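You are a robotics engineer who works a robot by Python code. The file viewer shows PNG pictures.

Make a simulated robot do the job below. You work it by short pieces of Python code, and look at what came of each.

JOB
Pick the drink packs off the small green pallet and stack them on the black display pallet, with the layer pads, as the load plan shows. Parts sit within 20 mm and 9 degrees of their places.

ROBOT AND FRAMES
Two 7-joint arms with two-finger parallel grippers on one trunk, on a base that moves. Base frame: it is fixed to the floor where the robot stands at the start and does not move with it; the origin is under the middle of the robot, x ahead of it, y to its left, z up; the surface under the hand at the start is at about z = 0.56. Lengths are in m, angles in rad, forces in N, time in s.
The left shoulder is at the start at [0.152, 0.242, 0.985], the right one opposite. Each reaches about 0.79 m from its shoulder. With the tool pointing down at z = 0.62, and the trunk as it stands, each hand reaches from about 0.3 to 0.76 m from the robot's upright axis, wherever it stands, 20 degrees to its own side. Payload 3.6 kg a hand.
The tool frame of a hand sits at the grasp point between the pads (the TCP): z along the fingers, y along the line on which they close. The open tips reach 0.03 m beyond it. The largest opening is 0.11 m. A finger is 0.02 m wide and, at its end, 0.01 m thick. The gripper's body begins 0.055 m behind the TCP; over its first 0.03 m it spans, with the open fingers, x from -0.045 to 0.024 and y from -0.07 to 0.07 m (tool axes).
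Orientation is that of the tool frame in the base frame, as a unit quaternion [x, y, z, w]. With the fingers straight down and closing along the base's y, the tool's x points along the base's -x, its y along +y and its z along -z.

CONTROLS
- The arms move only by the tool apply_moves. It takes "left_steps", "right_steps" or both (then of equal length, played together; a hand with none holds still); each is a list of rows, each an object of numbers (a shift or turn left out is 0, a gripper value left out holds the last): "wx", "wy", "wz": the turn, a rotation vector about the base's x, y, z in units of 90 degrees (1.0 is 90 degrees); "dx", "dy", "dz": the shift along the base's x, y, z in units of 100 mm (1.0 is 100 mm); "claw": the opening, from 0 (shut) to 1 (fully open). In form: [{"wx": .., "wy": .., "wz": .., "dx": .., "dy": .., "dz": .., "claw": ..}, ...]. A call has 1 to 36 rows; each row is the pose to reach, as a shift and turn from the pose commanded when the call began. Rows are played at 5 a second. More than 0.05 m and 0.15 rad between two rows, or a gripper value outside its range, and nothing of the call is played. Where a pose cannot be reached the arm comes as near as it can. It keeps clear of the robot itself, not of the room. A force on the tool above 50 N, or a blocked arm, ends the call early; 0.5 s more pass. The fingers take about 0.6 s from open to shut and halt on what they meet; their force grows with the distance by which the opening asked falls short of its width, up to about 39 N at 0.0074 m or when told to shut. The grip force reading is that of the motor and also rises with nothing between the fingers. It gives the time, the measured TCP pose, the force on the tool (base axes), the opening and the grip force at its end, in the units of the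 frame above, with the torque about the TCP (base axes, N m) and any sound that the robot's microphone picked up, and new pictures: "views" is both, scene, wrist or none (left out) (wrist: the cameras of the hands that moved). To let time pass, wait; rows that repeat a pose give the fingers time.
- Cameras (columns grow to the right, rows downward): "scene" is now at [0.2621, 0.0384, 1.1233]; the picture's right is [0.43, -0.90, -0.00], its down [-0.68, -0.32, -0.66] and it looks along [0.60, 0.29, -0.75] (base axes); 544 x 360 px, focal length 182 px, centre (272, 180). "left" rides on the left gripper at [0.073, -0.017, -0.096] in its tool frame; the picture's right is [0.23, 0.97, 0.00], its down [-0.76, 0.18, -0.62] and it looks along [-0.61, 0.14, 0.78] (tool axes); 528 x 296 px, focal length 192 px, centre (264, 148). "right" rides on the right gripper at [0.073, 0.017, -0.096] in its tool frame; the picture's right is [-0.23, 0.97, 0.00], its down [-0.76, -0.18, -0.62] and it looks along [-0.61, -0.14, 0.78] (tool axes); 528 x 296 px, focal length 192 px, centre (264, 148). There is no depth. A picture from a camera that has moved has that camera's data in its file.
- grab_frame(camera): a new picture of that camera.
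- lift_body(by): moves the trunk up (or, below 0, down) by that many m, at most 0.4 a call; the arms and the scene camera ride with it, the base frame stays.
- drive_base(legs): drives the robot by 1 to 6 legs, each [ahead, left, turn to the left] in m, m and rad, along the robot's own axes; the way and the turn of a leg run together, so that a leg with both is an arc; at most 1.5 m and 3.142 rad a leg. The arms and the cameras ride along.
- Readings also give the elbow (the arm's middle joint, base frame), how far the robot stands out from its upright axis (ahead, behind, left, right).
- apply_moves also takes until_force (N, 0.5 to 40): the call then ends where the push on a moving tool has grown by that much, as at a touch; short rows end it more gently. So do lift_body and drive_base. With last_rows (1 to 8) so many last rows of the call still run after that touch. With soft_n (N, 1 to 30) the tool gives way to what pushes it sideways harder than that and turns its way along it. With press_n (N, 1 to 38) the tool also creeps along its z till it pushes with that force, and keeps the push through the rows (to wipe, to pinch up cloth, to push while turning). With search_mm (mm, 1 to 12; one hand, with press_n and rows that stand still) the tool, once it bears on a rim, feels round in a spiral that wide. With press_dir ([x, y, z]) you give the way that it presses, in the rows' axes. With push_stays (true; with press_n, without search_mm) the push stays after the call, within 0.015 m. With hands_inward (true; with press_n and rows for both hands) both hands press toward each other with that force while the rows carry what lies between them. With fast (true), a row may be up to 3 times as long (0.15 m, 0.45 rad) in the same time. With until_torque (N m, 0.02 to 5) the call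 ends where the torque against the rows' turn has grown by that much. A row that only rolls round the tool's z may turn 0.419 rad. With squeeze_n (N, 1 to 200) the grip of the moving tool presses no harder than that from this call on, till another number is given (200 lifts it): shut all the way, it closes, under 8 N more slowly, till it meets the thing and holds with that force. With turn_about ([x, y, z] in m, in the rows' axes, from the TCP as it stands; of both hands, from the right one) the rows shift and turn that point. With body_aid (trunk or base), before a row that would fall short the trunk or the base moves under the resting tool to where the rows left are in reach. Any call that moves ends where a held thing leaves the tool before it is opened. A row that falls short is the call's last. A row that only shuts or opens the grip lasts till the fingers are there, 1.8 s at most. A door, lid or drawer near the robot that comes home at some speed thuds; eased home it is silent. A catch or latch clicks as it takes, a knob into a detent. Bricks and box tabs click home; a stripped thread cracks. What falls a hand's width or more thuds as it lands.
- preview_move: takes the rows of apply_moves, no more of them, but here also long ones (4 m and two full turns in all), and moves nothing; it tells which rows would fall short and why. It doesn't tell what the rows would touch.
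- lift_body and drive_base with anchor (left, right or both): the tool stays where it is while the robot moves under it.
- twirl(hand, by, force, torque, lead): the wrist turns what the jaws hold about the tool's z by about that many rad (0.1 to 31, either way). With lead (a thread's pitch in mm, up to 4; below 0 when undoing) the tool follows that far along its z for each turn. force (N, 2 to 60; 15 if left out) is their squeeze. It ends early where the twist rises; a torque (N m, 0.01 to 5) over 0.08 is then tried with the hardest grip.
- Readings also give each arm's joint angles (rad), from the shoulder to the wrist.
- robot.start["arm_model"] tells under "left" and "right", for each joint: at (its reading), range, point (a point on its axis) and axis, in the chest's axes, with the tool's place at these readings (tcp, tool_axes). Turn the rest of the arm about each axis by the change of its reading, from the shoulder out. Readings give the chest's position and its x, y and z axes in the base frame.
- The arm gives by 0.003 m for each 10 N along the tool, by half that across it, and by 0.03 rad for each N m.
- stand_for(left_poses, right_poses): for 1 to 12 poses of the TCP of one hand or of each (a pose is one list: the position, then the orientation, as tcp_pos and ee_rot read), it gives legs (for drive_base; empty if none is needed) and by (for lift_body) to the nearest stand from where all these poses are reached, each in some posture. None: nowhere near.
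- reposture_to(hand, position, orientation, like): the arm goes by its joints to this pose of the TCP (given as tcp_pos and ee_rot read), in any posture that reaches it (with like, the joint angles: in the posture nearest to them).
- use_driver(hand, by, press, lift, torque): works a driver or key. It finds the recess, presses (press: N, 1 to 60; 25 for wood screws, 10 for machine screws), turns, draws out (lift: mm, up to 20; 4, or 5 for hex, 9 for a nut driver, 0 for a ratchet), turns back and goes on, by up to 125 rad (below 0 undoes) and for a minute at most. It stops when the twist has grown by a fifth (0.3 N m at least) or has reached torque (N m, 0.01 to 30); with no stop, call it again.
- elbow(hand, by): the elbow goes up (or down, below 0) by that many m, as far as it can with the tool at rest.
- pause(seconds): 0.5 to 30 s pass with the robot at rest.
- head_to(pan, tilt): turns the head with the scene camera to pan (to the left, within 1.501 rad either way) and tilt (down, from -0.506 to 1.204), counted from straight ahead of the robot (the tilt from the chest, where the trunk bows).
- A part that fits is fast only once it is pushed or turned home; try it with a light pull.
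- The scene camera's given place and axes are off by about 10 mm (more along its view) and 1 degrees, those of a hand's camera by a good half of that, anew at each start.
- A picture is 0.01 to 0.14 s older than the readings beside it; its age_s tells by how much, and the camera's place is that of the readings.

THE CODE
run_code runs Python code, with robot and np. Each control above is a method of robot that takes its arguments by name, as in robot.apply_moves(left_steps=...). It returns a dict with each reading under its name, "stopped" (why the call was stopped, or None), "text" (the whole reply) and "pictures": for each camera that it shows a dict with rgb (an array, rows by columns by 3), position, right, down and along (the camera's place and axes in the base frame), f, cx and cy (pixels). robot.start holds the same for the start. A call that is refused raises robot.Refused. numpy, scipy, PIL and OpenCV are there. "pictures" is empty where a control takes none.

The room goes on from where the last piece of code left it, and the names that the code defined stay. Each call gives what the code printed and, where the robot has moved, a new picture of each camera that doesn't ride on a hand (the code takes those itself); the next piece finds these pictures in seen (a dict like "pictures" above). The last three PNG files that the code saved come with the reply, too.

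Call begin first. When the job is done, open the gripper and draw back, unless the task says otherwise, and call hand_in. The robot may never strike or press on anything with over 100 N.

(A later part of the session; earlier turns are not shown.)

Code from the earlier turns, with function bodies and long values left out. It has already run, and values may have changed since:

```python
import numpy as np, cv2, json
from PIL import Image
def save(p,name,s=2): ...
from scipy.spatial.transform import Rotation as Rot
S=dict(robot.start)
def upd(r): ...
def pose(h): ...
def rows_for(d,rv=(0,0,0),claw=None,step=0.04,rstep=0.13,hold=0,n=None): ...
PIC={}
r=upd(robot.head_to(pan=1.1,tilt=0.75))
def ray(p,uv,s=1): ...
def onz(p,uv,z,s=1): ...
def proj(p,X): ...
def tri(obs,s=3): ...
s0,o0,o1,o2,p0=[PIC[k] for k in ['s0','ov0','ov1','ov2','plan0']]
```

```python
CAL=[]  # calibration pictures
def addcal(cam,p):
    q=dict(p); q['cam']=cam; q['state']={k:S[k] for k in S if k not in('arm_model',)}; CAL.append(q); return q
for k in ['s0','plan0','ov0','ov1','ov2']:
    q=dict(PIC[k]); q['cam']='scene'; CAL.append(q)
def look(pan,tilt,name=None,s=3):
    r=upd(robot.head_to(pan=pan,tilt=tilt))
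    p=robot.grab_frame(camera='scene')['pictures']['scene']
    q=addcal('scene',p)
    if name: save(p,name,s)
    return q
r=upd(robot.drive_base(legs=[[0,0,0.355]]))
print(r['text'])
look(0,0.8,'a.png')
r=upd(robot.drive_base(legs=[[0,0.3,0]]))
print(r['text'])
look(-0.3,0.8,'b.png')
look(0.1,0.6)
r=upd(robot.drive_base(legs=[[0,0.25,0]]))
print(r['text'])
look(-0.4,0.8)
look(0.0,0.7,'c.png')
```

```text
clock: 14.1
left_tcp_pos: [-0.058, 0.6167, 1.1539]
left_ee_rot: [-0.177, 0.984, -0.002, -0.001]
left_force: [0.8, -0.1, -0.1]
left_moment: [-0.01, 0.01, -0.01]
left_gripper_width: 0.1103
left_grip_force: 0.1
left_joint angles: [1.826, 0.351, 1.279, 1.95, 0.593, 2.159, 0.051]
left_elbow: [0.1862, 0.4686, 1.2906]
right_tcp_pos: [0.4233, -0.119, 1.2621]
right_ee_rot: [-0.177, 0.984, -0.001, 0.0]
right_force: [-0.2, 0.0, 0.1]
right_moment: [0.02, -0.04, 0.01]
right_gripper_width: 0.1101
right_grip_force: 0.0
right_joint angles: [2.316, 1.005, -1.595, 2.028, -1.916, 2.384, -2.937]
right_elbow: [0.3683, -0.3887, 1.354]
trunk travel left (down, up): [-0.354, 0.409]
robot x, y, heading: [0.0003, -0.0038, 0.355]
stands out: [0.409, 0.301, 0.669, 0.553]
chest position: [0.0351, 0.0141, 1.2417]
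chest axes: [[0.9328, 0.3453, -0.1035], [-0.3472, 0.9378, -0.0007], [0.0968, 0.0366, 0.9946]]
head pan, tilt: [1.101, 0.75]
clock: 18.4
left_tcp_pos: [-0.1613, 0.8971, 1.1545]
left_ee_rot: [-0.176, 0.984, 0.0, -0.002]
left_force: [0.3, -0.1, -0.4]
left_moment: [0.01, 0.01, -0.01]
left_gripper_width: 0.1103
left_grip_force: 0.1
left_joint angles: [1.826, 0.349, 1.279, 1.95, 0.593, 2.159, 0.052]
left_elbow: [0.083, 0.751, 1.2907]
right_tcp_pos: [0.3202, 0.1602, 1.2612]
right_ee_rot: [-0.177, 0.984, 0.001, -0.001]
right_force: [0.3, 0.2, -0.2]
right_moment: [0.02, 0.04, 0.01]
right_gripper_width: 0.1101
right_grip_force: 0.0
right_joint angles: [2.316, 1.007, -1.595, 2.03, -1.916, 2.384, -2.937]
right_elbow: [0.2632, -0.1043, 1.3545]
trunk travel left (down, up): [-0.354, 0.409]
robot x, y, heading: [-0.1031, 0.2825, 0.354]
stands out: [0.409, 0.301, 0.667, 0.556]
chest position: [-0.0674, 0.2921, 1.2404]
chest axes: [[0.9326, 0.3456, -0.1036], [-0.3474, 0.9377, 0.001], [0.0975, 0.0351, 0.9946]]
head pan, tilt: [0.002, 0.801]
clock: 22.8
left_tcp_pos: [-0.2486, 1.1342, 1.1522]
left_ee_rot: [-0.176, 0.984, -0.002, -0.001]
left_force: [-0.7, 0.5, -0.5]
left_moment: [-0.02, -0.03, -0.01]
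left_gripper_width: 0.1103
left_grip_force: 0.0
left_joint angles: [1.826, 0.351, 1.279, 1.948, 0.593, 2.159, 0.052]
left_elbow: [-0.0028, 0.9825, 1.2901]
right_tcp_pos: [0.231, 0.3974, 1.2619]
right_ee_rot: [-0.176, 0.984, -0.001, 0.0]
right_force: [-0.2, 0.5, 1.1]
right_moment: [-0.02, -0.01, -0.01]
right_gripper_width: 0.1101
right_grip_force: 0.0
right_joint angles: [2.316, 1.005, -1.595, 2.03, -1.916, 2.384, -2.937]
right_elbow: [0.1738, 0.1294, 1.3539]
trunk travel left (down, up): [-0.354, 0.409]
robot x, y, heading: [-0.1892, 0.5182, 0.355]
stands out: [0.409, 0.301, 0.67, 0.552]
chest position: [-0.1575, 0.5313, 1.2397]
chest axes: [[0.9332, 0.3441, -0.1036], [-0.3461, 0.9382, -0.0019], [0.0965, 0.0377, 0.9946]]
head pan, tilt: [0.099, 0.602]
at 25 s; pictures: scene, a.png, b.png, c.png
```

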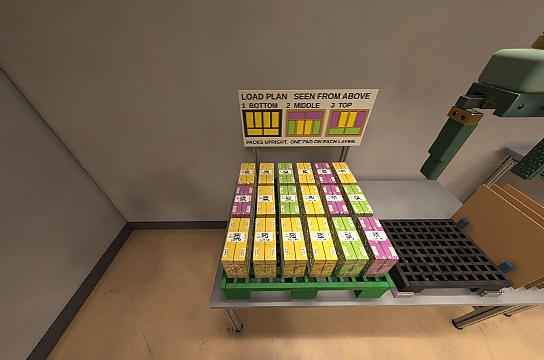

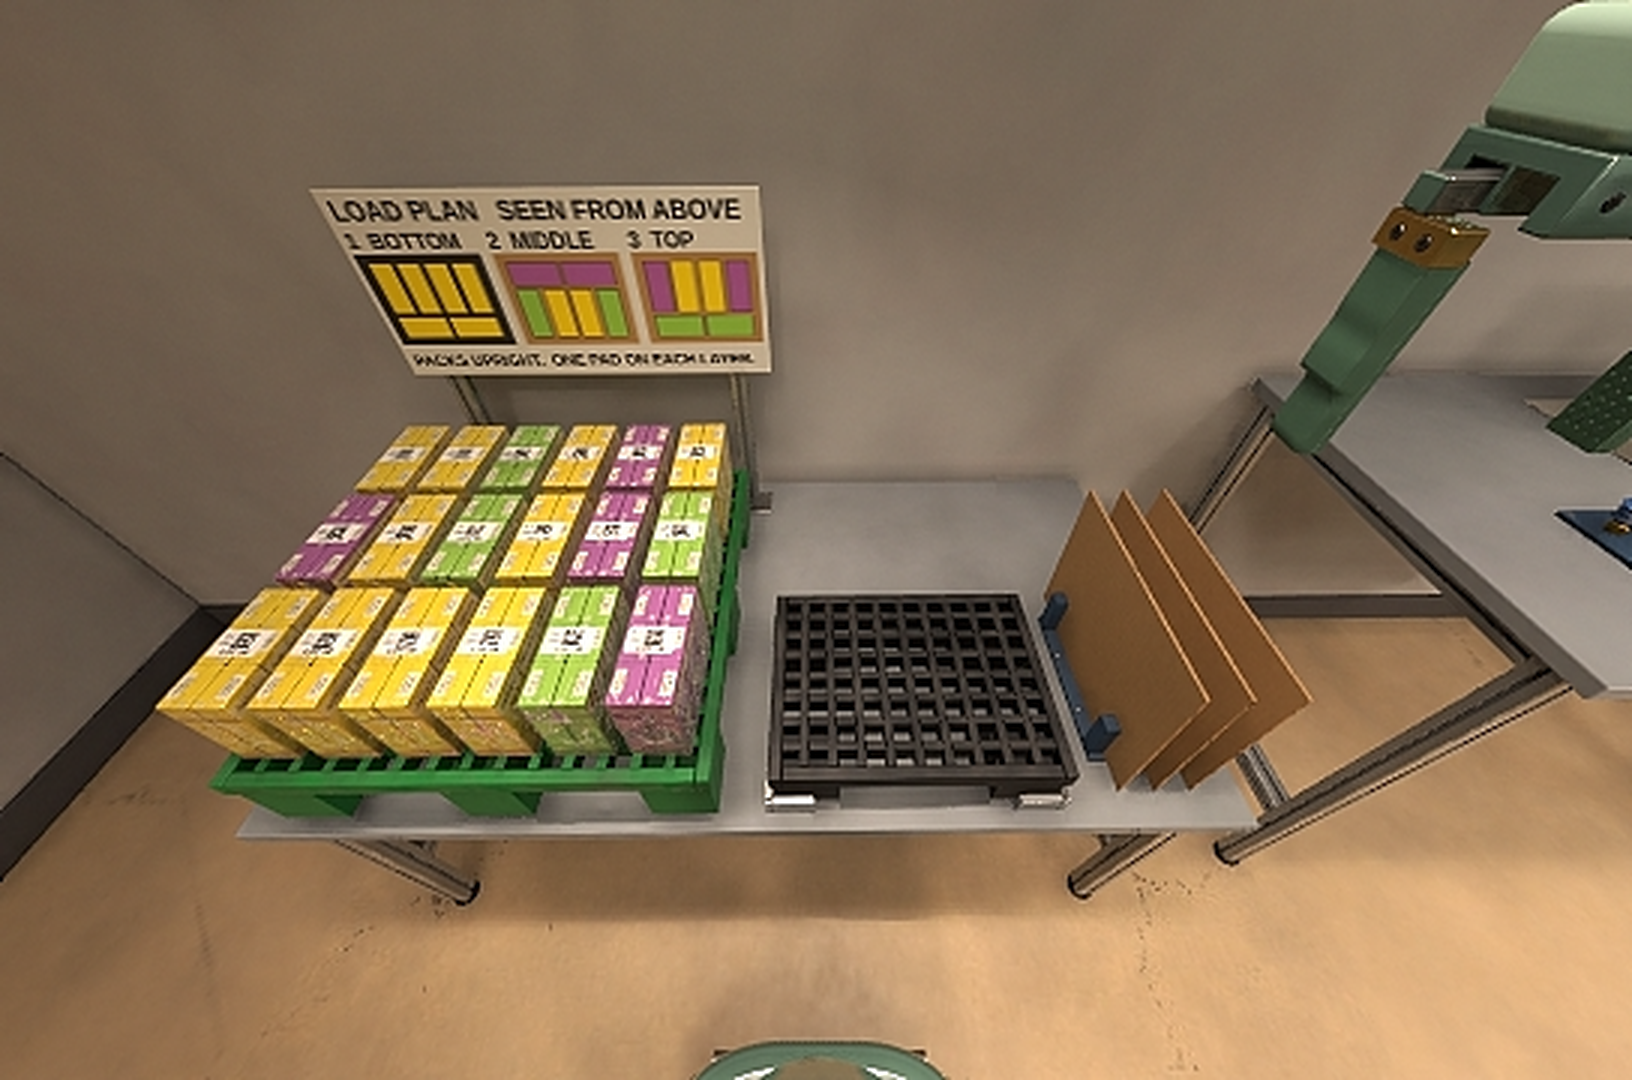

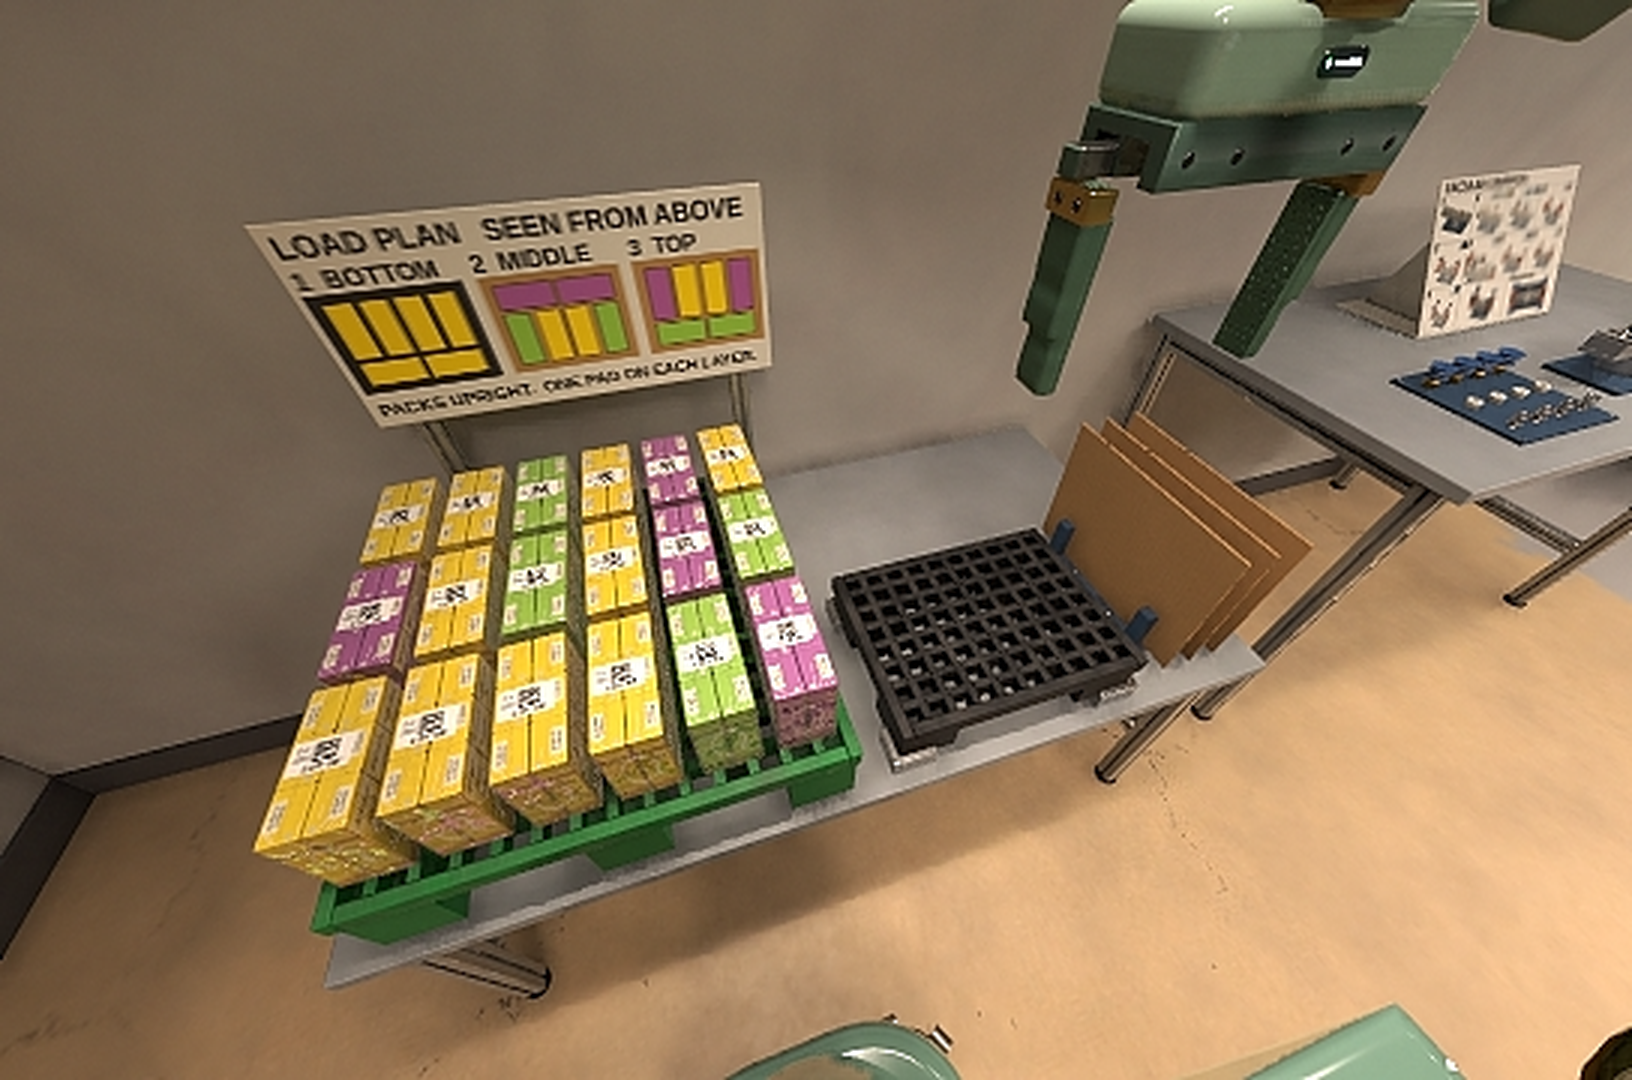

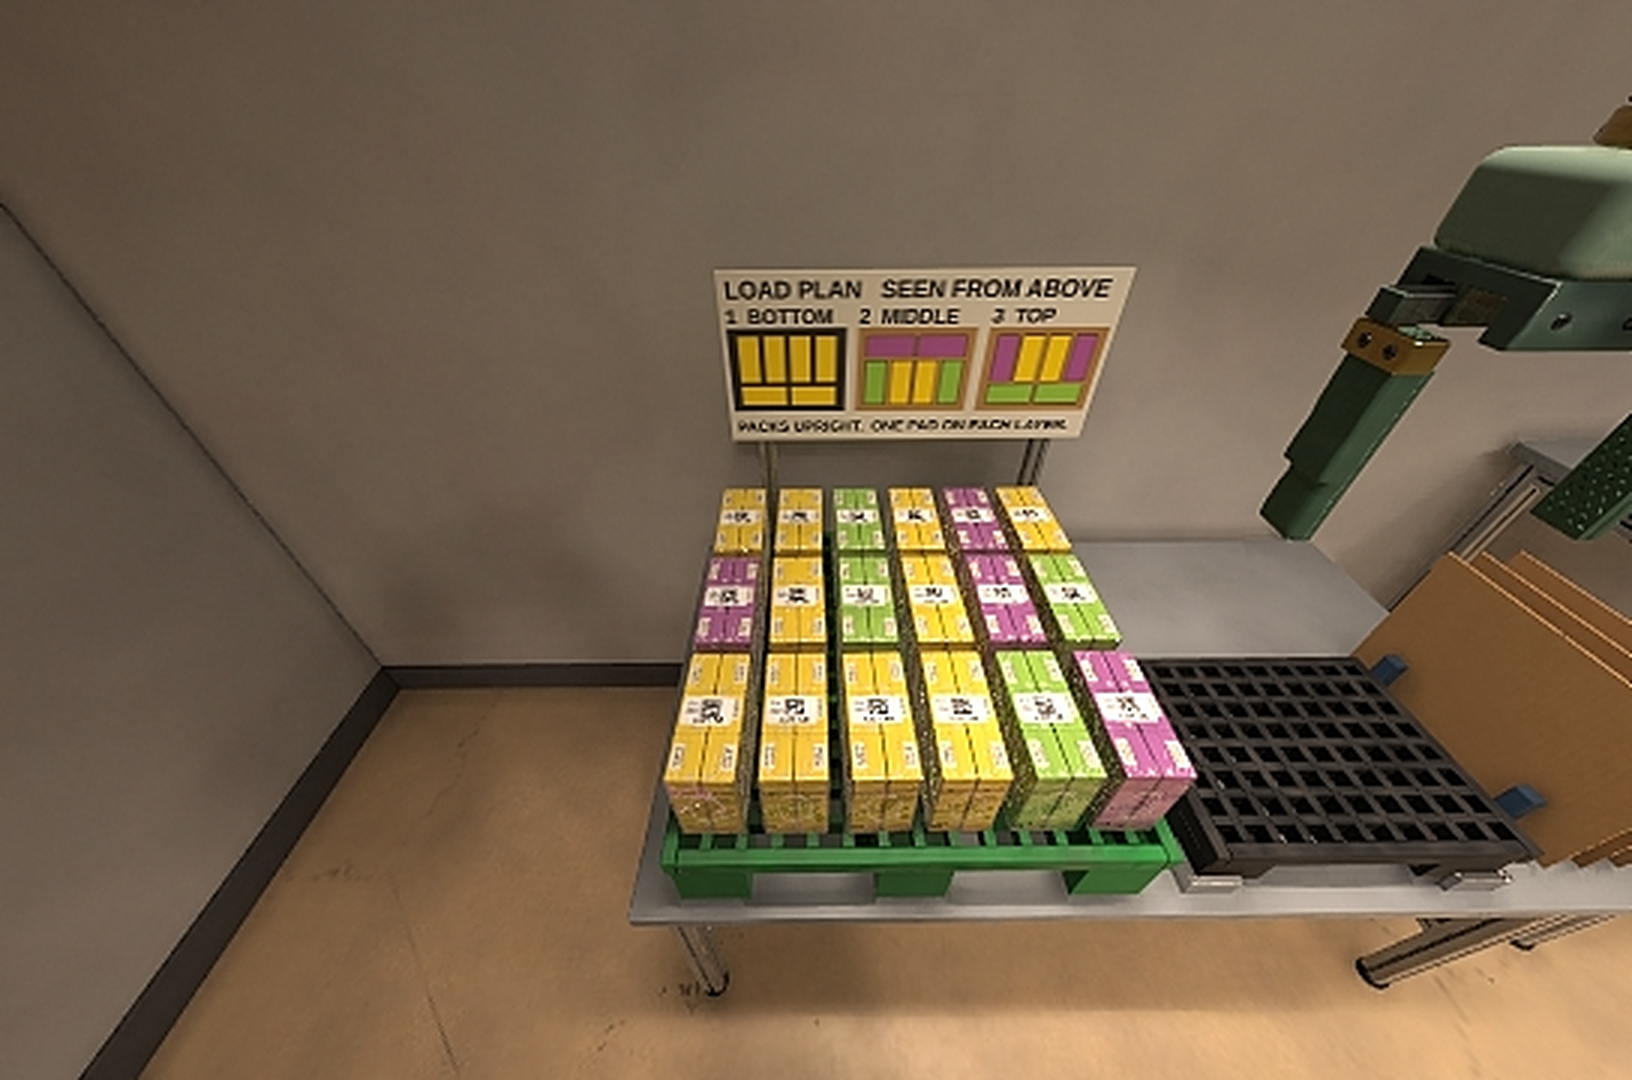

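```python
from scipy.optimize import least_squares
M={
'planTL':{5:(310,188),6:(245,226),9:(714,270),1:(493,504)},
'planTR':{5:(759,185),6:(760,182),9:(1136,267),1:(871,504),2:(747,231),4:(1325,268)},
'planBL':{5:(416,374),6:(382,427),9:(732,440),2:(409,408),1:(504,671)},
'planBR':{5:(771,372),6:(771,367),9:(1081,438),1:(869,702),2:(760,407),4:(1212,465),3:(158,574)},
'bFL':{5:(768,781),6:(899,739),9:(1225,858),0:(695,748),2:(750,820),3:(490,1022),4:(973,853)},
'bFR':{5:(1078,776),6:(1147,660),9:(1541,853),0:(1195,793),2:(1068,817),3:(762,737)},
'bBL':{5:(777,596),6:(832,579),2:(763,628),3:(370,817),4:(1083,690)},
'bBR':{5:(1018,594),6:(1038,528),9:(1357,657),0:(1100,517),2:(1005,626),3:(635,624),4:(1428,896)},
'pFL':{0:(398,595),2:(584,742),4:(888,690),5:(605,706),6:(775,700),9:(1126,779)},
'pFR':{0:(507,610),2:(657,742),4:(938,724),5:(675,706),6:(836,684),9:(1196,778)},
'pBR':{0:(600,438),2:(680,618),4:(1016,628),3:(190,918),5:(696,586),6:(798,575),9:(1131,652)},
'pbotFR':{0:(575,697),2:(673,792),5:(691,754),6:(834,735),9:(1152,827)},
'y00FL':{5:(157,709),6:(254,851),9:(664,781)},
'y25BR':{5:(725,423),6:(738,424),9:(1036,486),2:(714,456),1:(801,758),3:(121,677),4:(1122,494)},
'y20BL':{5:(407,426),6:(386,484),9:(724,489),2:(398,459)},
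'pad1tf':{0:(1508,679),2:(1195,738),3:(793,613),5:(1210,702),6:(1251,566)},
'pad1tb':{2:(1075,523),3:(631,504),1:(1452,958),5:(1091,490),6:(1084,423),9:(1452,553)},
'pad1bf':{0:(1247,812),2:(1111,827),3:(797,714),5:(1119,790),6:(1163,666),9:(1545,866)},
'pad2tf':{0:(1605,686),2:(1241,735),3:(818,592),5:(1256,701),6:(1280,555)},
'pad2tb':{0:(1290,354),2:(1108,522),3:(657,490),1:(1533,971),5:(1125,489),6:(1111,418),9:(1486,552)},
'pad3tf':{2:(1297,734),3:(845,568),5:(1312,700),6:(1312,545)},
'pad3tb':{0:(1357,357),2:(1147,521),3:(685,473),5:(1165,488),6:(1141,413),9:(1524,551)},
'tabFR':{0:(1473,888),2:(1254,866),3:(885,660),5:(1257,823),6:(1266,664)},
'tabFL':{2:(207,878),5:(236,836),6:(325,986),9:(629,918)},
'legL':{0:(380,845),2:(443,937),5:(465,892),6:(537,985),9:(716,985)},
'gFL':{2:(181,822),5:(210,786),6:(311,928),9:(660,865)},
}
def corr(p,c):
    # c: rotvec(3) in cam axes, translation(3) in cam axes
    R=np.array([p['right'],p['down'],p['along']],float).T
    U,_,Vt=np.linalg.svd(R); R=U@Vt
    R2=R@Rot.from_rotvec(c[:3]).as_matrix()
    q=dict(p); q['position']=np.array(p['position'])+R@c[3:6]; q['right'],q['down'],q['along']=R2.T
    if len(c)>6: q['f']=p['f']*(1+c[6])
    return q
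names=list(M)
X0=np.array([tri([(CAL[i],uv) for i,uv in M[n].items()])[0] for n in names])
def res(x,usek=False):
    c=x[:7].copy(); k=x[7]; X=x[8:].reshape(-1,3); out=[]
    if not usek: c[6]=0;k=0
    C={i:corr(CAL[i],c) for i in range(10)}
    for j,n in enumerate(names):
        for i,uv in M[n].items():
            u=proj(C[i],X[j])[0]-[272,180]; u=u*(1+k*(u@u)/182**2)+[272,180]
            out+=list(u-np.array(uv)/3)
    out+=list(x[:3]/0.02*0.4)+list(x[3:6]/0.01*0.4)+[x[6],x[7]]
    return np.array(out)
for usek in (False,True):
    sol=least_squares(res,np.r_[np.zeros(8),X0.ravel()],loss='soft_l1',f_scale=0.5,args=(usek,))
    print(sol.x[:8],np.sqrt(np.mean(sol.fun**2)))
    X=sol.x[8:].reshape(-1,3)
    th=0.355;Rt=Rot.from_rotvec([0,0,th]).as_matrix()
    for n,x in zip(names,X): print(n,x,Rt.T@x)
```

```text
[ 0.0039 -0.0004  0.0036 -0.003   0.0025  0.0197  0.     -0.    ] 0.4888850290297202
planTL [0.7287 1.0167 1.1705] [1.0367 0.7    1.1705]
planTR [0.9494 0.4371 1.1713] [1.0421 0.0799 1.1713]
planBL [0.7296 1.0186 0.89  ] [1.0381 0.7015 0.89  ]
planBR [0.9412 0.4341 0.8949] [1.0334 0.0799 0.8949]
bFL [0.3776 0.2084 0.6623] [0.4265 0.0642 0.6623]
bFR [ 0.5206 -0.1614  0.6551] [ 0.4321 -0.3323  0.6551]
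bBL [0.6574 0.3159 0.6578] [0.7262 0.0677 0.6578]
bBR [ 0.7979 -0.0568  0.6592] [ 0.7284 -0.3307  0.6592]
pFL [0.338  0.3709 0.8244] [0.4458 0.2303 0.8244]
pFR [0.3624 0.3028 0.8239] [0.4451 0.158  0.8239]
pBR [0.5151 0.3579 0.8304] [0.6073 0.1565 0.8304]
pbotFR [0.3626 0.3023 0.7019] [0.4451 0.1574 0.7019]
y00FL [0.169  0.8212 0.8259] [0.444  0.7113 0.8259]
y25BR [0.856  0.49   0.8306] [0.9729 0.1619 0.8306]
y20BL [0.6598 1.004  0.832 ] [0.9677 0.7121 0.832 ]
pad1tf [ 0.5646 -0.2383  0.8274] [ 0.4465 -0.4197  0.8274]
pad1tb [ 0.8842 -0.1116  0.8309] [ 0.7903 -0.412   0.8309]
pad1bf [ 0.5668 -0.2413  0.5725] [ 0.4476 -0.4233  0.5725]
pad2tf [ 0.5818 -0.284   0.8284] [ 0.4468 -0.4685  0.8284]
pad2tb [ 0.9006 -0.1576  0.8319] [ 0.7896 -0.4608  0.8319]
pad3tf [ 0.6057 -0.3416  0.826 ] [ 0.4492 -0.5308  0.826 ]
pad3tb [ 0.9244 -0.2155  0.8307] [ 0.7919 -0.5234  0.8307]
tabFR [ 0.595  -0.4292  0.5502] [ 0.4087 -0.6093  0.5502]
tabFL [0.0954 0.8835 0.5564] [0.3965 0.7952 0.5564]
legL [0.1492 0.8615 0.0075] [0.4393 0.7559 0.0075]
gFL [0.1318 0.8307 0.6954] [0.4124 0.7331 0.6954]
[ 0.0038  0.0005  0.0038 -0.0032  0.0028  0.0181  0.0037 -0.0005] 0.48427157882280575
planTL [0.7299 1.0166 1.1696] [1.0377 0.6995 1.1696]
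planTR [0.9496 0.4366 1.1706] [1.0421 0.0793 1.1706]
planBL [0.7309 1.0181 0.8887] [1.0393 0.7006 0.8887]
planBR [0.9418 0.4337 0.894 ] [1.0338 0.0793 0.894 ]
bFL [0.3775 0.2081 0.6624] [0.4263 0.0639 0.6624]
bFR [ 0.5199 -0.1614  0.6556] [ 0.4314 -0.3321  0.6556]
bBL [0.6581 0.3156 0.6567] [0.7268 0.0671 0.6567]
bBR [ 0.7986 -0.0576  0.6583] [ 0.7287 -0.3316  0.6583]
pFL [0.3379 0.3705 0.8246] [0.4456 0.23   0.8246]
pFR [0.3622 0.3026 0.824 ] [0.4448 0.1579 0.824 ]
pBR [0.515  0.3576 0.8303] [0.6072 0.1563 0.8303]
pbotFR [0.3627 0.3019 0.7017] [0.445  0.157  0.7017]
y00FL [0.1693 0.8213 0.8252] [0.4442 0.7113 0.8252]
y25BR [0.8563 0.4895 0.8299] [0.9731 0.1613 0.8299]
y20BL [0.6615 1.004  0.8302] [0.9692 0.7115 0.8302]
pad1tf [ 0.5629 -0.2378  0.8288] [ 0.4451 -0.4186  0.8288]
pad1tb [ 0.8841 -0.1123  0.8302] [ 0.7899 -0.4126  0.8302]
pad1bf [ 0.566  -0.2412  0.5733] [ 0.4469 -0.4229  0.5733]
pad2tf [ 0.5798 -0.2832  0.8301] [ 0.4452 -0.4671  0.8301]
pad2tb [ 0.8995 -0.158   0.8318] [ 0.7885 -0.4608  0.8318]
pad3tf [ 0.6058 -0.3423  0.8253] [ 0.449  -0.5315  0.8253]
pad3tb [ 0.9235 -0.2157  0.8308] [ 0.7909 -0.5232  0.8308]
tabFR [ 0.5933 -0.4281  0.5523] [ 0.4075 -0.6076  0.5523]
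tabFL [0.096  0.8837 0.5552] [0.3972 0.7952 0.5552]
legL [0.1508 0.8613 0.006 ] [0.4407 0.7552 0.006 ]
gFL [0.1323 0.8308 0.6944] [0.4128 0.733  0.6944]
at 25 s; pictures: none, as the robot has not moved
```

```python
sol=least_squares(res,np.r_[np.zeros(8),X0.ravel()],loss='soft_l1',f_scale=0.5,args=(False,))
CC={'scene':sol.x[:6].copy()}
X=dict(zip(names,sol.x[8:].reshape(-1,3)))
def ortho(p,O,ex,ey,w,h,res_,interp=cv2.INTER_CUBIC):
    xs=(np.arange(int(round(w/res_)))+0.5)*res_; ys=(np.arange(int(round(h/res_)))+0.5)*res_
    G=O+xs[None,:,None]*ex+ys[:,None,None]*ey
    uv=proj(p,G.reshape(-1,3)).reshape(G.shape[0],G.shape[1],2)-0.5
    return cv2.remap(p['rgb'],uv[...,0].astype(np.float32),uv[...,1].astype(np.float32),interp)
# closer look at plan: lower head tilt, several pictures
ims=[]
for pan,tilt in [(-0.1,0.15),(0.5,0.1),(-0.7,0.1)]:
    look(pan,tilt)
ex=(X['planTR']-X['planTL']);ex[2]=0;ex/=np.linalg.norm(ex)
for i in [5,6,7,8,9,10,11,12]:
    p=corr(CAL[i],CC['scene'])
    ims.append(ortho(p,X['planTL']-ex*0.02+[0,0,0.02],ex,np.array([0,0,-1.]),0.67,0.32,0.0005))
ref=cv2.cvtColor(ims[5],cv2.COLOR_RGB2GRAY).astype(np.float32)
al=[]
for im in ims:
    H=np.eye(3,dtype=np.float32)
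    try:
        cc,H=cv2.findTransformECC(ref,cv2.cvtColor(im,cv2.COLOR_RGB2GRAY).astype(np.float32),H,cv2.MOTION_HOMOGRAPHY,(3,100,1e-6),None,5)
        print(cc); al.append(cv2.warpPerspective(im,H,ref.shape[::-1],flags=cv2.INTER_LINEAR|cv2.WARP_INVERSE_MAP))
    except Exception as e: print('fail')
plan=np.mean(al,0).astype(np.uint8)
Image.fromarray(plan).save('a.png')
```

```text
0.9260164111765863
0.9327762274741895
0.9261133179581471
0.9316741351317412
0.9307003059157544
1.0000000005238914
0.6097796617782627
0.9292582587635688
at 30 s; pictures: scene, a.png
```

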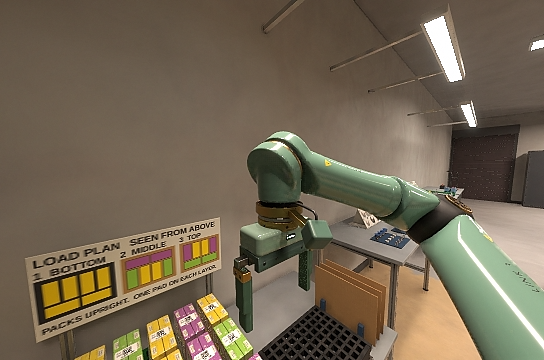

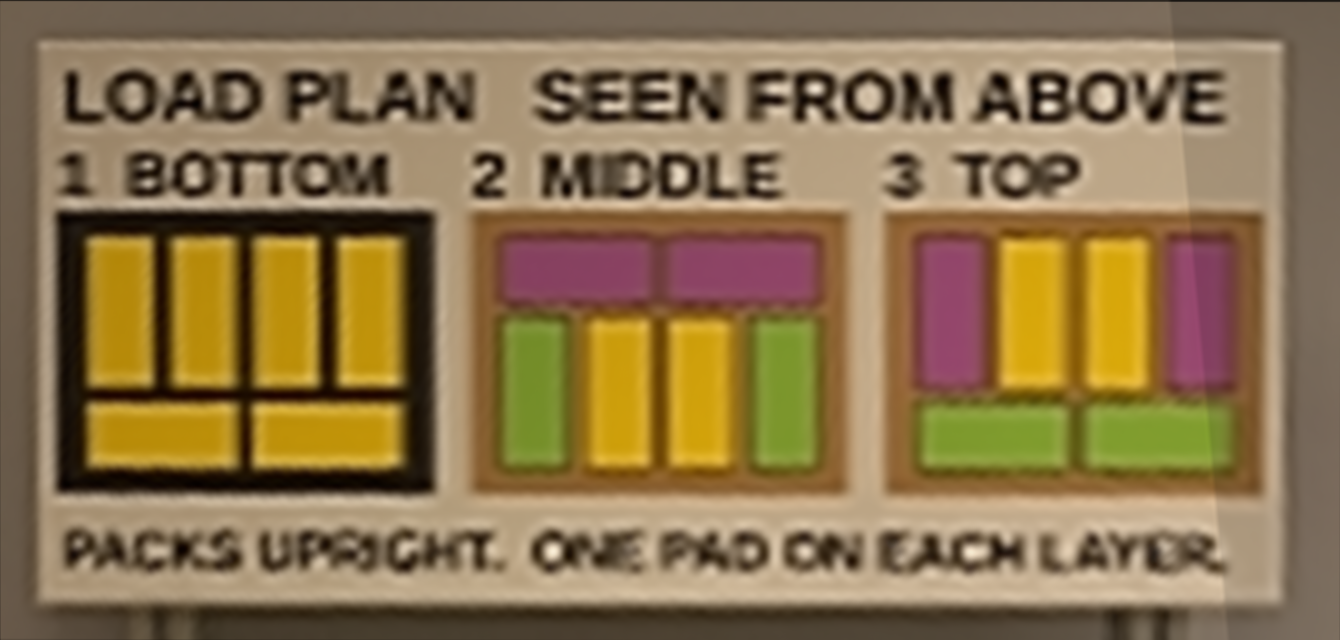

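```python
TH=0.362
def setTH(t):
    global TH,Rt,RT
    TH=t; RT=Rot.from_rotvec([0,0,t]); Rt=RT.as_matrix()
setTH(0.362)
def W(p): return Rt@np.array(p,float)
def T(p): return Rt.T@np.array(p,float)
DOWN=Rot.from_quat([0,1,0,0])
def ori(yaw=0,tilt=0):
    # tool down, yaw in table frame; tilt>0 leans the fingers towards the tool's -x (away from camera)
    return RT*Rot.from_rotvec([0,0,yaw])*Rot.from_rotvec([0,-tilt,0])*DOWN
def tp(h): return T(S[h+'_tcp_pos'])
def base():
    b=S['robot x, y, heading']; p=T([b[0],b[1],0]); return np.array([p[0],p[1],b[2]-TH])
def st(h):
    p,R=pose(h); M_=Rt.T@R.as_matrix()
    return f"{h} T={T(p)} z={M_[:,2].round(3)} y={M_[:,1].round(3)} F={T(S[h+'_force']).round(1)} M={T(S[h+'_moment']).round(2)} w={S[h+'_gripper_width']} g={S[h+'_grip_force']} el={T(S[h+'_elbow']).round(2)} q={np.round(S[h+'_joint angles'],2)}"
def path_rows(h,wps,step=0.04,rstep=0.12,claw=None,hold=0,ease=True):
    p0,R0=pose(h); pp,RR=p0,R0; rows=[]
    for pt,R in wps:
        p=pp if pt is None else W(pt); R=RR if R is None else R
        rv=(R*RR.inv()).as_rotvec(); d=p-pp
        L=max(np.linalg.norm(d)/step,np.linalg.norm(rv)/rstep)
        n=max(1,int(np.ceil(L)))
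        ts=np.arange(1,n+1)/n
        if ease and L>1.5:
            n=int(np.ceil(L))+1
            w=np.ones(n); w[0]=w[-1]=0.5; ts=np.cumsum(w)/w.sum()
        for t in ts:
            rows.append((pp+d*t,Rot.from_rotvec(rv*t)*RR))
        pp,RR=p,R
    rows+= [rows[-1]]*hold
    return rows
def torows(h,poses,claw=None):
    p0,R0=pose(h); out=[]
    for p,R in poses:
        d=(p-p0)*10; w=(R*R0.inv()).as_rotvec()/(np.pi/2)
        row=dict(dx=d[0],dy=d[1],dz=d[2],wx=w[0],wy=w[1],wz=w[2])
        if claw is not None: row['claw']=claw
        out.append({k:float(v) for k,v in row.items()})
    return out
def extra(r):
    known=('clock','left_','right_','trunk travel','robot x','stands out','chest ','head pan')
    return [l for l in r['text'].split('\n') if not l.startswith(known)]
def go(h,wps,step=0.04,rstep=0.12,claw=None,hold=0,verbose=True,ease=True,**kw):
    if isinstance(wps,tuple): wps=[wps]
    poses=path_rows(h,wps,step,rstep,hold=hold,ease=ease)
    for i in range(0,len(poses),36):
        r=upd(robot.apply_moves(**{h+'_steps':torows(h,poses[i:i+36],claw)},**kw))
        e=[l for l in extra(r) if 'joints allow' not in l]
        if e: print('   ',e)
        if r['stopped']: print('   STOPPED',r['stopped']); break
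    err=np.linalg.norm(pose(h)[0]-poses[-1][0]); rerr=(pose(h)[1]*poses[-1][1].inv()).magnitude()
    r['err']=err; r['rerr']=rerr
    if verbose: print(st(h),'err %.4f %.3f'%(err,rerr))
    return r
def prev(h,wps):
    if isinstance(wps,tuple): wps=[wps]
    p,R=pose(h); ps=[]
    for pt,R_ in wps:
        p=p if pt is None else W(pt); R=R if R_ is None else R_; ps.append((p,R))
    r=robot.preview_move(**{h+'_steps':torows(h,ps)}); print(r['text']); return r
print(base(),st('left'),st('right'),sep='\n')
r=prev('left',[((0.42,0.9,1.12),ori()),((0.5,0.62,1.08),ori())]); print(r.keys())
```

```text
[ 0.0086  0.5499 -0.006 ]
left T=[0.1689 1.1463 1.1531] z=[-0.002 -0.002 -1.   ] y=[ 0.008  1.    -0.002] F=[ 0.1 -1.   0.3] M=[-0.03  0.    0.01] w=0.1103 g=0.0 el=[0.34 0.92 1.29] q=[1.82 0.35 1.28 1.95 0.59 2.16 0.05]
right T=[0.3561 0.2871 1.2615] z=[ 0.  0. -1.] y=[0.008 1.    0.   ] F=[ 0.2  0.2 -0.1] M=[-0.04 -0.01  0.01] w=0.1101 g=0.1 el=[0.21 0.06 1.35] q=[ 2.32  1.01 -1.6   2.03 -1.92  2.38 -2.94]
left hand would fall short: row 2 (row 2: joint 2, 3 at its end (1 is at the shoulder); short by 0.242 m and 0.0 rad; another posture of the arm reaches the last pose; with body_aid the robot looks for a place from which the rows are in reach)
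dict_keys(['stopped', 'text', 'left hand would fall short', 'pictures'])
at 30 s; pictures: scene
```

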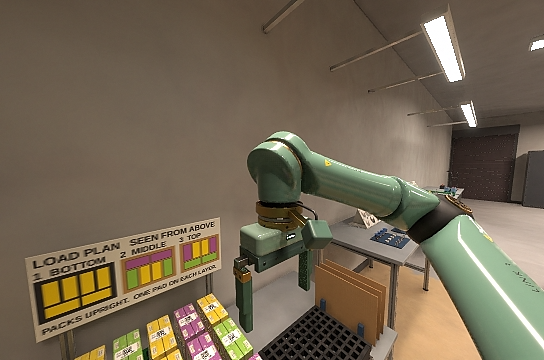

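```python
AM=robot.start['arm_model']
def rodr(a,t):
    K=np.array([[0,-a[2],a[1]],[a[2],0,-a[0]],[-a[1],a[0],0]]); return np.eye(3)+np.sin(t)*K+(1-np.cos(t))*K@K
ARM={}
for h in AM:
    m=AM[h]; ax=np.array(m['axis']); ax/=np.linalg.norm(ax,axis=1)[:,None]
    TA=np.array(m['tool_axes']).T; U,_,Vt=np.linalg.svd(TA)
    ARM[h]=dict(at=np.array(m['at']),rng=np.array(m['range']),pt=np.array(m['point']),ax=ax,tcp=np.array(m['tcp']),R=U@Vt)
def fkc(h,q):
    a=ARM[h]; R=np.eye(3); t=np.zeros(3); pts=[]; axs=[]
    for i in range(7):
        pts.append(R@a['pt'][i]+t); axs.append(R@a['ax'][i])
        Ri=rodr(a['ax'][i],q[i]-a['at'][i]); ti=a['pt'][i]-Ri@a['pt'][i]
        t=R@ti+t; R=R@Ri
    return R@a['tcp']+t,R@a['R'],np.array(pts),np.array(axs)
def chest():
    return np.array(S['chest position']),np.array(S['chest axes'])
def fk(h,q,ch=None):
    c,A=ch or chest()
    p,R,pts,axs=fkc(h,q)
    return c+A@p,A@R,c+pts@A.T
for h in ['left','right']:
    p,R,pts=fk(h,S[h+'_joint angles']); print(p,S[h+'_tcp_pos'],pts[3],S[h+'_elbow'])
    c,A=chest(); p,R,pts=fk(h,S[h+'_joint angles'],(c,A.T)); print('T',p)
print(chest())
```

```text
[0.1787 1.0436 1.2017] [-0.248, 1.1318, 1.1531] [0.2368 0.7786 1.3617] [-0.0067, 0.9824, 1.2891]
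T [-0.2487  1.1308  1.1542]
[0.0412 0.1765 1.316 ] [0.2314, 0.3946, 1.2615] [-0.1886  0.013   1.3676] [0.1795, 0.1274, 1.3529]
T [0.2313 0.3947 1.2624]
(array([-0.156 ,  0.5283,  1.2409]), array([[ 0.9331,  0.3444, -0.1036],
       [-0.3463,  0.9381,  0.    ],
       [ 0.0972,  0.0359,  0.9946]]))
at 30 s; pictures: none, as the robot has not moved
```

```python
def chest():
    return np.array(S['chest position']),np.array(S['chest axes']).T
def ik(h,p,R,q0,ch=None,iters=60):
    c,A=ch or chest(); pc=A.T@(p-c); Rc=A.T@R.as_matrix(); q=np.array(q0,float); rng=ARM[h]['rng']
    for _ in range(iters):
        pp,RR,pts,axs=fkc(h,q)
        e=np.r_[pc-pp,0.3*Rot.from_matrix(Rc@RR.T).as_rotvec()]
        if np.linalg.norm(e)<2e-4: return q,True
        J=np.vstack([np.cross(axs,pp-pts).T,0.3*axs.T])
        dq=J.T@np.linalg.solve(J@J.T+1e-4*np.eye(6),e)
        m=np.abs(dq).max()
        if m>0.4: dq*=0.4/m
        q=np.clip(q+dq,rng[:,0]+0.02,rng[:,1]-0.02)
    return q,False
def margin(h,q):
    r=ARM[h]['rng']; return np.minimum(q-r[:,0],r[:,1]-q).min()
rs=np.random.RandomState(0)
def allik(h,pt,R,n=60,ch=None):
    out=[]; rng=ARM[h]['rng']
    for _ in range(n):
        q,ok=ik(h,W(pt),R,rs.uniform(rng[:,0],rng[:,1]),ch)
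        if ok and not any(np.abs(q-o).max()<0.3 for o in out): out.append(q)
    out.sort(key=lambda q:-margin(h,q))
    for q in out: print(q.round(2),'m %.2f'%margin(h,q),'el',T(fk(h,q,ch)[2][3]).round(2))
    return out
print(T(chest()[0]))
a=allik('left',(0.5,0.68,1.05),ori())
print()
a=allik('left',(0.5,0.68,1.05),ori(np.pi/2))
print()
a=allik('left',(0.5,0.68,1.05),ori(-np.pi/2))
```

```text
[0.0412 0.5493 1.2409]
[ 1.48  0.52 -1.3   1.64  2.18 -2.19  1.86] m 0.68 el [0.34 0.92 1.19]
[ 2.01  0.47 -2.04  1.64 -1.71  1.49 -2.51] m 0.49 el [0.34 0.91 1.32]
[ 2.22  0.34 -2.36  1.64 -1.34  1.2  -2.52] m 0.21 el [0.33 0.87 1.38]
[ 1.21  0.4  -0.9   1.64  2.34 -2.77  2.21] m 0.09 el [0.34 0.89 1.12]
[ 1.38  0.49 -1.16  1.64 -2.69  2.35 -2.94] m 0.06 el [0.34 0.91 1.17]

[ 1.65  0.54 -1.54  1.64 -2.22  1.94 -1.09] m 0.64 el [0.35 0.92 1.23]
[ 2.11  0.42 -2.19  1.64 -1.54  1.35 -0.93] m 0.37 el [0.34 0.89 1.35]
[ 1.39  0.49 -1.17  1.64 -2.68  2.34 -1.36] m 0.18 el [0.34 0.91 1.17]
[ 1.19  0.38 -0.87  1.64  2.38 -2.84 -2.44] m 0.02 el [0.34 0.88 1.12]
[ 2.32  0.21 -2.55  1.64  2.63 -1.04  2.67] m 0.02 el [0.32 0.84 1.41]

[ 1.64  0.54 -1.52  1.64  2.19 -1.96  0.18] m 0.68 el [0.35 0.92 1.23]
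[ 1.92  0.51 -1.91  1.64  2.25 -1.6  -0.01] m 0.61 el [0.34 0.92 1.3 ]
[ 1.34  0.47 -1.1   1.64  2.21 -2.43  0.42] m 0.44 el [0.34 0.91 1.16]
[ 2.16  0.38 -2.27  1.64 -1.45  1.28  2.2 ] m 0.30 el [0.33 0.88 1.36]
[ 1.43  0.51 -1.24  1.64 -2.58  2.26  1.84] m 0.28 el [0.34 0.92 1.18]
[ 1.19  0.38 -0.87  1.64  2.38 -2.84  0.7 ] m 0.02 el [0.34 0.88 1.12]
[ 2.32  0.21 -2.55  1.64  2.63 -1.04 -0.47] m 0.02 el [0.32 0.84 1.41]
at 30 s; pictures: none, as the robot has not moved
```

```python
q,ok=ik('left',W((0.42,0.85,1.15)),ori(),[1.64,0.54,-1.52,1.64,2.19,-1.96,1.75]); print(q,ok)
print('wall corner',T(onz(corr(CAL[9],CC['scene']),(397,688),0,3)))
try:
    r=upd(robot.reposture_to(hand='left',position=W((0.42,0.85,1.15)).tolist(),orientation=ori().as_quat().tolist(),like=q.tolist()))
    print(extra(r)); print(st('left'))
except robot.Refused as e: print('refused',e)
look(0.3,0.6)
```

```text
[ 1.8939  1.1071 -1.5029  1.9892  2.5556 -2.2124  1.6985] True
wall corner [1.1523 1.7952 0.    ]
refused it found no way there; nothing moved
at 32 s; pictures: scene
```

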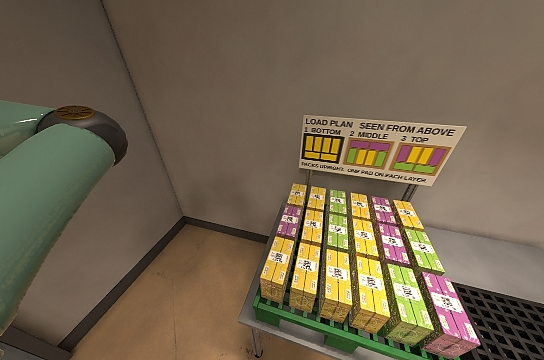

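```python
q0=np.array(S['left_joint angles']); qB=q.copy()
def showpath(h,qs,n=6):
    for a,b in zip(qs[:-1],qs[1:]):
        for t in np.linspace(0,1,n+1)[1:]:
            qq=a+(b-a)*t; p,R,pts=fk(h,qq); print(qq.round(2),'tcp',T(p).round(2),'z',T(R[:,2]).round(2),'el',T(pts[3]).round(2),'wr',T(pts[5]).round(2))
showpath('left',[q0,qB],10)
```

```text
[1.83 0.42 1.   1.95 0.79 1.72 0.22] tcp [0.08 1.19 1.26] z [-0.35  0.38 -0.85] el [0.33 0.94 1.3 ] wr [0.14 1.12 1.42]
[1.84 0.5  0.72 1.96 0.99 1.28 0.38] tcp [0.   1.19 1.4 ] z [-0.67  0.61 -0.42] el [0.32 0.96 1.3 ] wr [0.13 1.08 1.48]
[1.84 0.58 0.44 1.96 1.18 0.85 0.55] tcp [-0.02  1.13  1.56] z [-0.83  0.53  0.16] el [0.31 0.97 1.31] wr [0.14 1.03 1.53]
[1.85 0.65 0.17 1.97 1.38 0.41 0.71] tcp [0.02 1.   1.69] z [-0.73  0.15  0.67] el [0.3  0.98 1.31] wr [0.16 0.97 1.56]
[ 1.86  0.73 -0.11  1.97  1.57 -0.03  0.88] tcp [0.13 0.85 1.74] z [-0.37 -0.35  0.86] el [0.29 0.99 1.31] wr [0.2  0.92 1.57]
[ 1.87  0.8  -0.39  1.97  1.77 -0.46  1.04] tcp [0.26 0.73 1.69] z [ 0.09 -0.75  0.65] el [0.28 1.01 1.31] wr [0.25 0.87 1.56]
[ 1.87  0.88 -0.67  1.98  1.97 -0.9   1.2 ] tcp [0.38 0.67 1.56] z [ 0.44 -0.89  0.14] el [0.27 1.02 1.3 ] wr [0.3  0.84 1.53]
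[ 1.88  0.96 -0.95  1.98  2.16 -1.34  1.37] tcp [0.45 0.69 1.4 ] z [ 0.52 -0.73 -0.44] el [0.26 1.03 1.3 ] wr [0.35 0.83 1.48]
[ 1.89  1.03 -1.22  1.99  2.36 -1.78  1.53] tcp [0.46 0.76 1.25] z [ 0.33 -0.39 -0.86] el [0.24 1.04 1.29] wr [0.39 0.83 1.42]
[ 1.89  1.11 -1.5   1.99  2.56 -2.21  1.7 ] tcp [0.42 0.85 1.15] z [ 0.  0. -1.] el [0.23 1.06 1.28] wr [0.42 0.85 1.34]
at 32 s; pictures: none, as the robot has not moved
```

```python
def repq(h,q):
    p,R,_=fk(h,q)
    r=upd(robot.reposture_to(hand=h,position=p.tolist(),orientation=Rot.from_matrix(R).as_quat().tolist(),like=np.array(q).tolist()))
    e=[l for l in extra(r) if 'joints allow' not in l]
    print(e,r['stopped'],st(h)); return r
for t in [0.2,0.4,0.6,0.8,1.0]:
    try: repq('left',q0+(qB-q0)*t)
    except robot.Refused as e: print('refused',t,e); break
```

```text
[] None left T=[0.0029 1.1931 1.4024] z=[-0.672  0.607 -0.425] y=[0.111 0.649 0.753] F=[-0.2  0.9 -0.4] M=[ 0.03  0.01 -0.02] w=0.1103 g=0.0 el=[0.3  0.86 1.43] q=[2.29 0.13 1.01 1.96 0.49 0.67 0.99]
refused 0.4 it found no way there; nothing moved
at 34 s; pictures: scene
```

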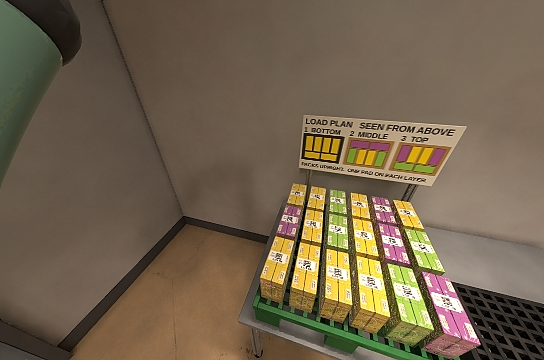

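```python
def rep(h,pt,R,like=None):
    kw={} if like is None else dict(like=[float(x) for x in like])
    try:
        r=upd(robot.reposture_to(hand=h,position=W(pt).tolist(),orientation=R.as_quat().tolist(),**kw))
    except robot.Refused as e:
        print('refused',e); return None
    e=[l for l in extra(r) if 'joints allow' not in l]
    print(e,r['stopped'],st(h)); return r
q1=np.array(S['left_joint angles'])
showpath('left',[q1,qB],8)
for t in [1.0,0.7,0.5,0.35]:
    try: repq('left',q1+(qB-q1)*t); print('ok',t); break
    except robot.Refused as e: print('refused',t,e)
```

```text
[2.24 0.25 0.7  1.96 0.75 0.31 1.08] tcp [-0.08  1.14  1.54] z [-0.85  0.53  0.06] el [0.3  0.88 1.42] wr [0.08 1.04 1.53]
[ 2.19  0.38  0.38  1.97  1.01 -0.05  1.17] tcp [-0.09  1.01  1.67] z [-0.82  0.17  0.54] el [0.3  0.91 1.4 ] wr [0.07 0.98 1.57]
[ 2.14  0.5   0.07  1.97  1.27 -0.41  1.26] tcp [-0.    0.85  1.75] z [-0.5  -0.33  0.8 ] el [0.29 0.94 1.39] wr [0.1  0.92 1.6 ]
[ 2.09  0.62 -0.25  1.97  1.52 -0.77  1.34] tcp [0.16 0.72 1.73] z [ 0.03 -0.73  0.69] el [0.29 0.96 1.37] wr [0.15 0.86 1.6 ]
[ 2.04  0.74 -0.56  1.98  1.78 -1.13  1.43] tcp [0.32 0.66 1.62] z [ 0.5  -0.84  0.23] el [0.28 0.99 1.35] wr [0.23 0.82 1.58]
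[ 1.99  0.86 -0.87  1.98  2.04 -1.49  1.52] tcp [0.43 0.68 1.46] z [ 0.66 -0.65 -0.37] el [0.27 1.01 1.33] wr [0.31 0.81 1.53]
[ 1.94  0.99 -1.19  1.99  2.3  -1.85  1.61] tcp [0.46 0.76 1.28] z [ 0.45 -0.32 -0.83] el [0.25 1.03 1.3 ] wr [0.38 0.82 1.44]
[ 1.89  1.11 -1.5   1.99  2.56 -2.21  1.7 ] tcp [0.42 0.85 1.15] z [ 0.  0. -1.] el [0.23 1.06 1.28] wr [0.42 0.85 1.34]
[] None left T=[0.421  0.8496 1.1493] z=[ 0.001  0.004 -1.   ] y=[0.    1.    0.004] F=[ 0.8 -0.1 -0.4] M=[-0.01 -0.03 -0.01] w=0.1103 g=0.1 el=[0.23 1.06 1.28] q=[ 1.92  1.11 -1.53  1.99  2.56 -2.2   1.7 ]
ok 1.0
at 41 s; pictures: scene
```

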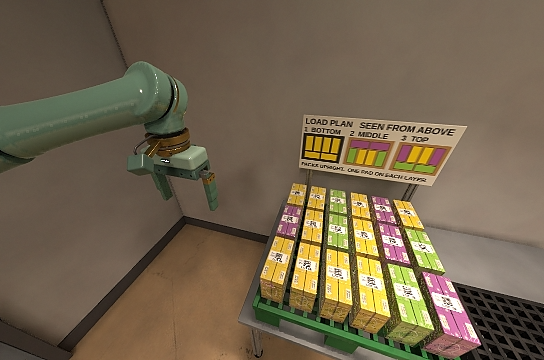

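```python
def wpic(h='left',name=None,s=2):
    p=robot.grab_frame(camera=h)['pictures'][h]; q=addcal(h,p)
    if name: save(p,name,s)
    return q
prev('left',[((0.45,0.65,1.02),ori()),((0.45,0.45,1.02),ori()),((0.55,0.5,1.05),ori(-0.8))])
go('left',((0.45,0.65,1.02),ori()),hold=1); wpic('left','a.png',3)
look(0.3,0.7,'b.png')
```

```text
every row is in reach
left T=[0.4483 0.6491 1.0196] z=[-0.002 -0.002 -1.   ] y=[ 0.     1.    -0.002] F=[-0.1  0.3  0. ] M=[0.   0.01 0.04] w=0.1103 g=0.0 el=[0.35 0.92 1.22] q=[ 1.6   0.53 -1.58  1.83  2.1  -1.87  1.92] err 0.0019 0.003
at 44 s; pictures: scene, a.png, b.png
```

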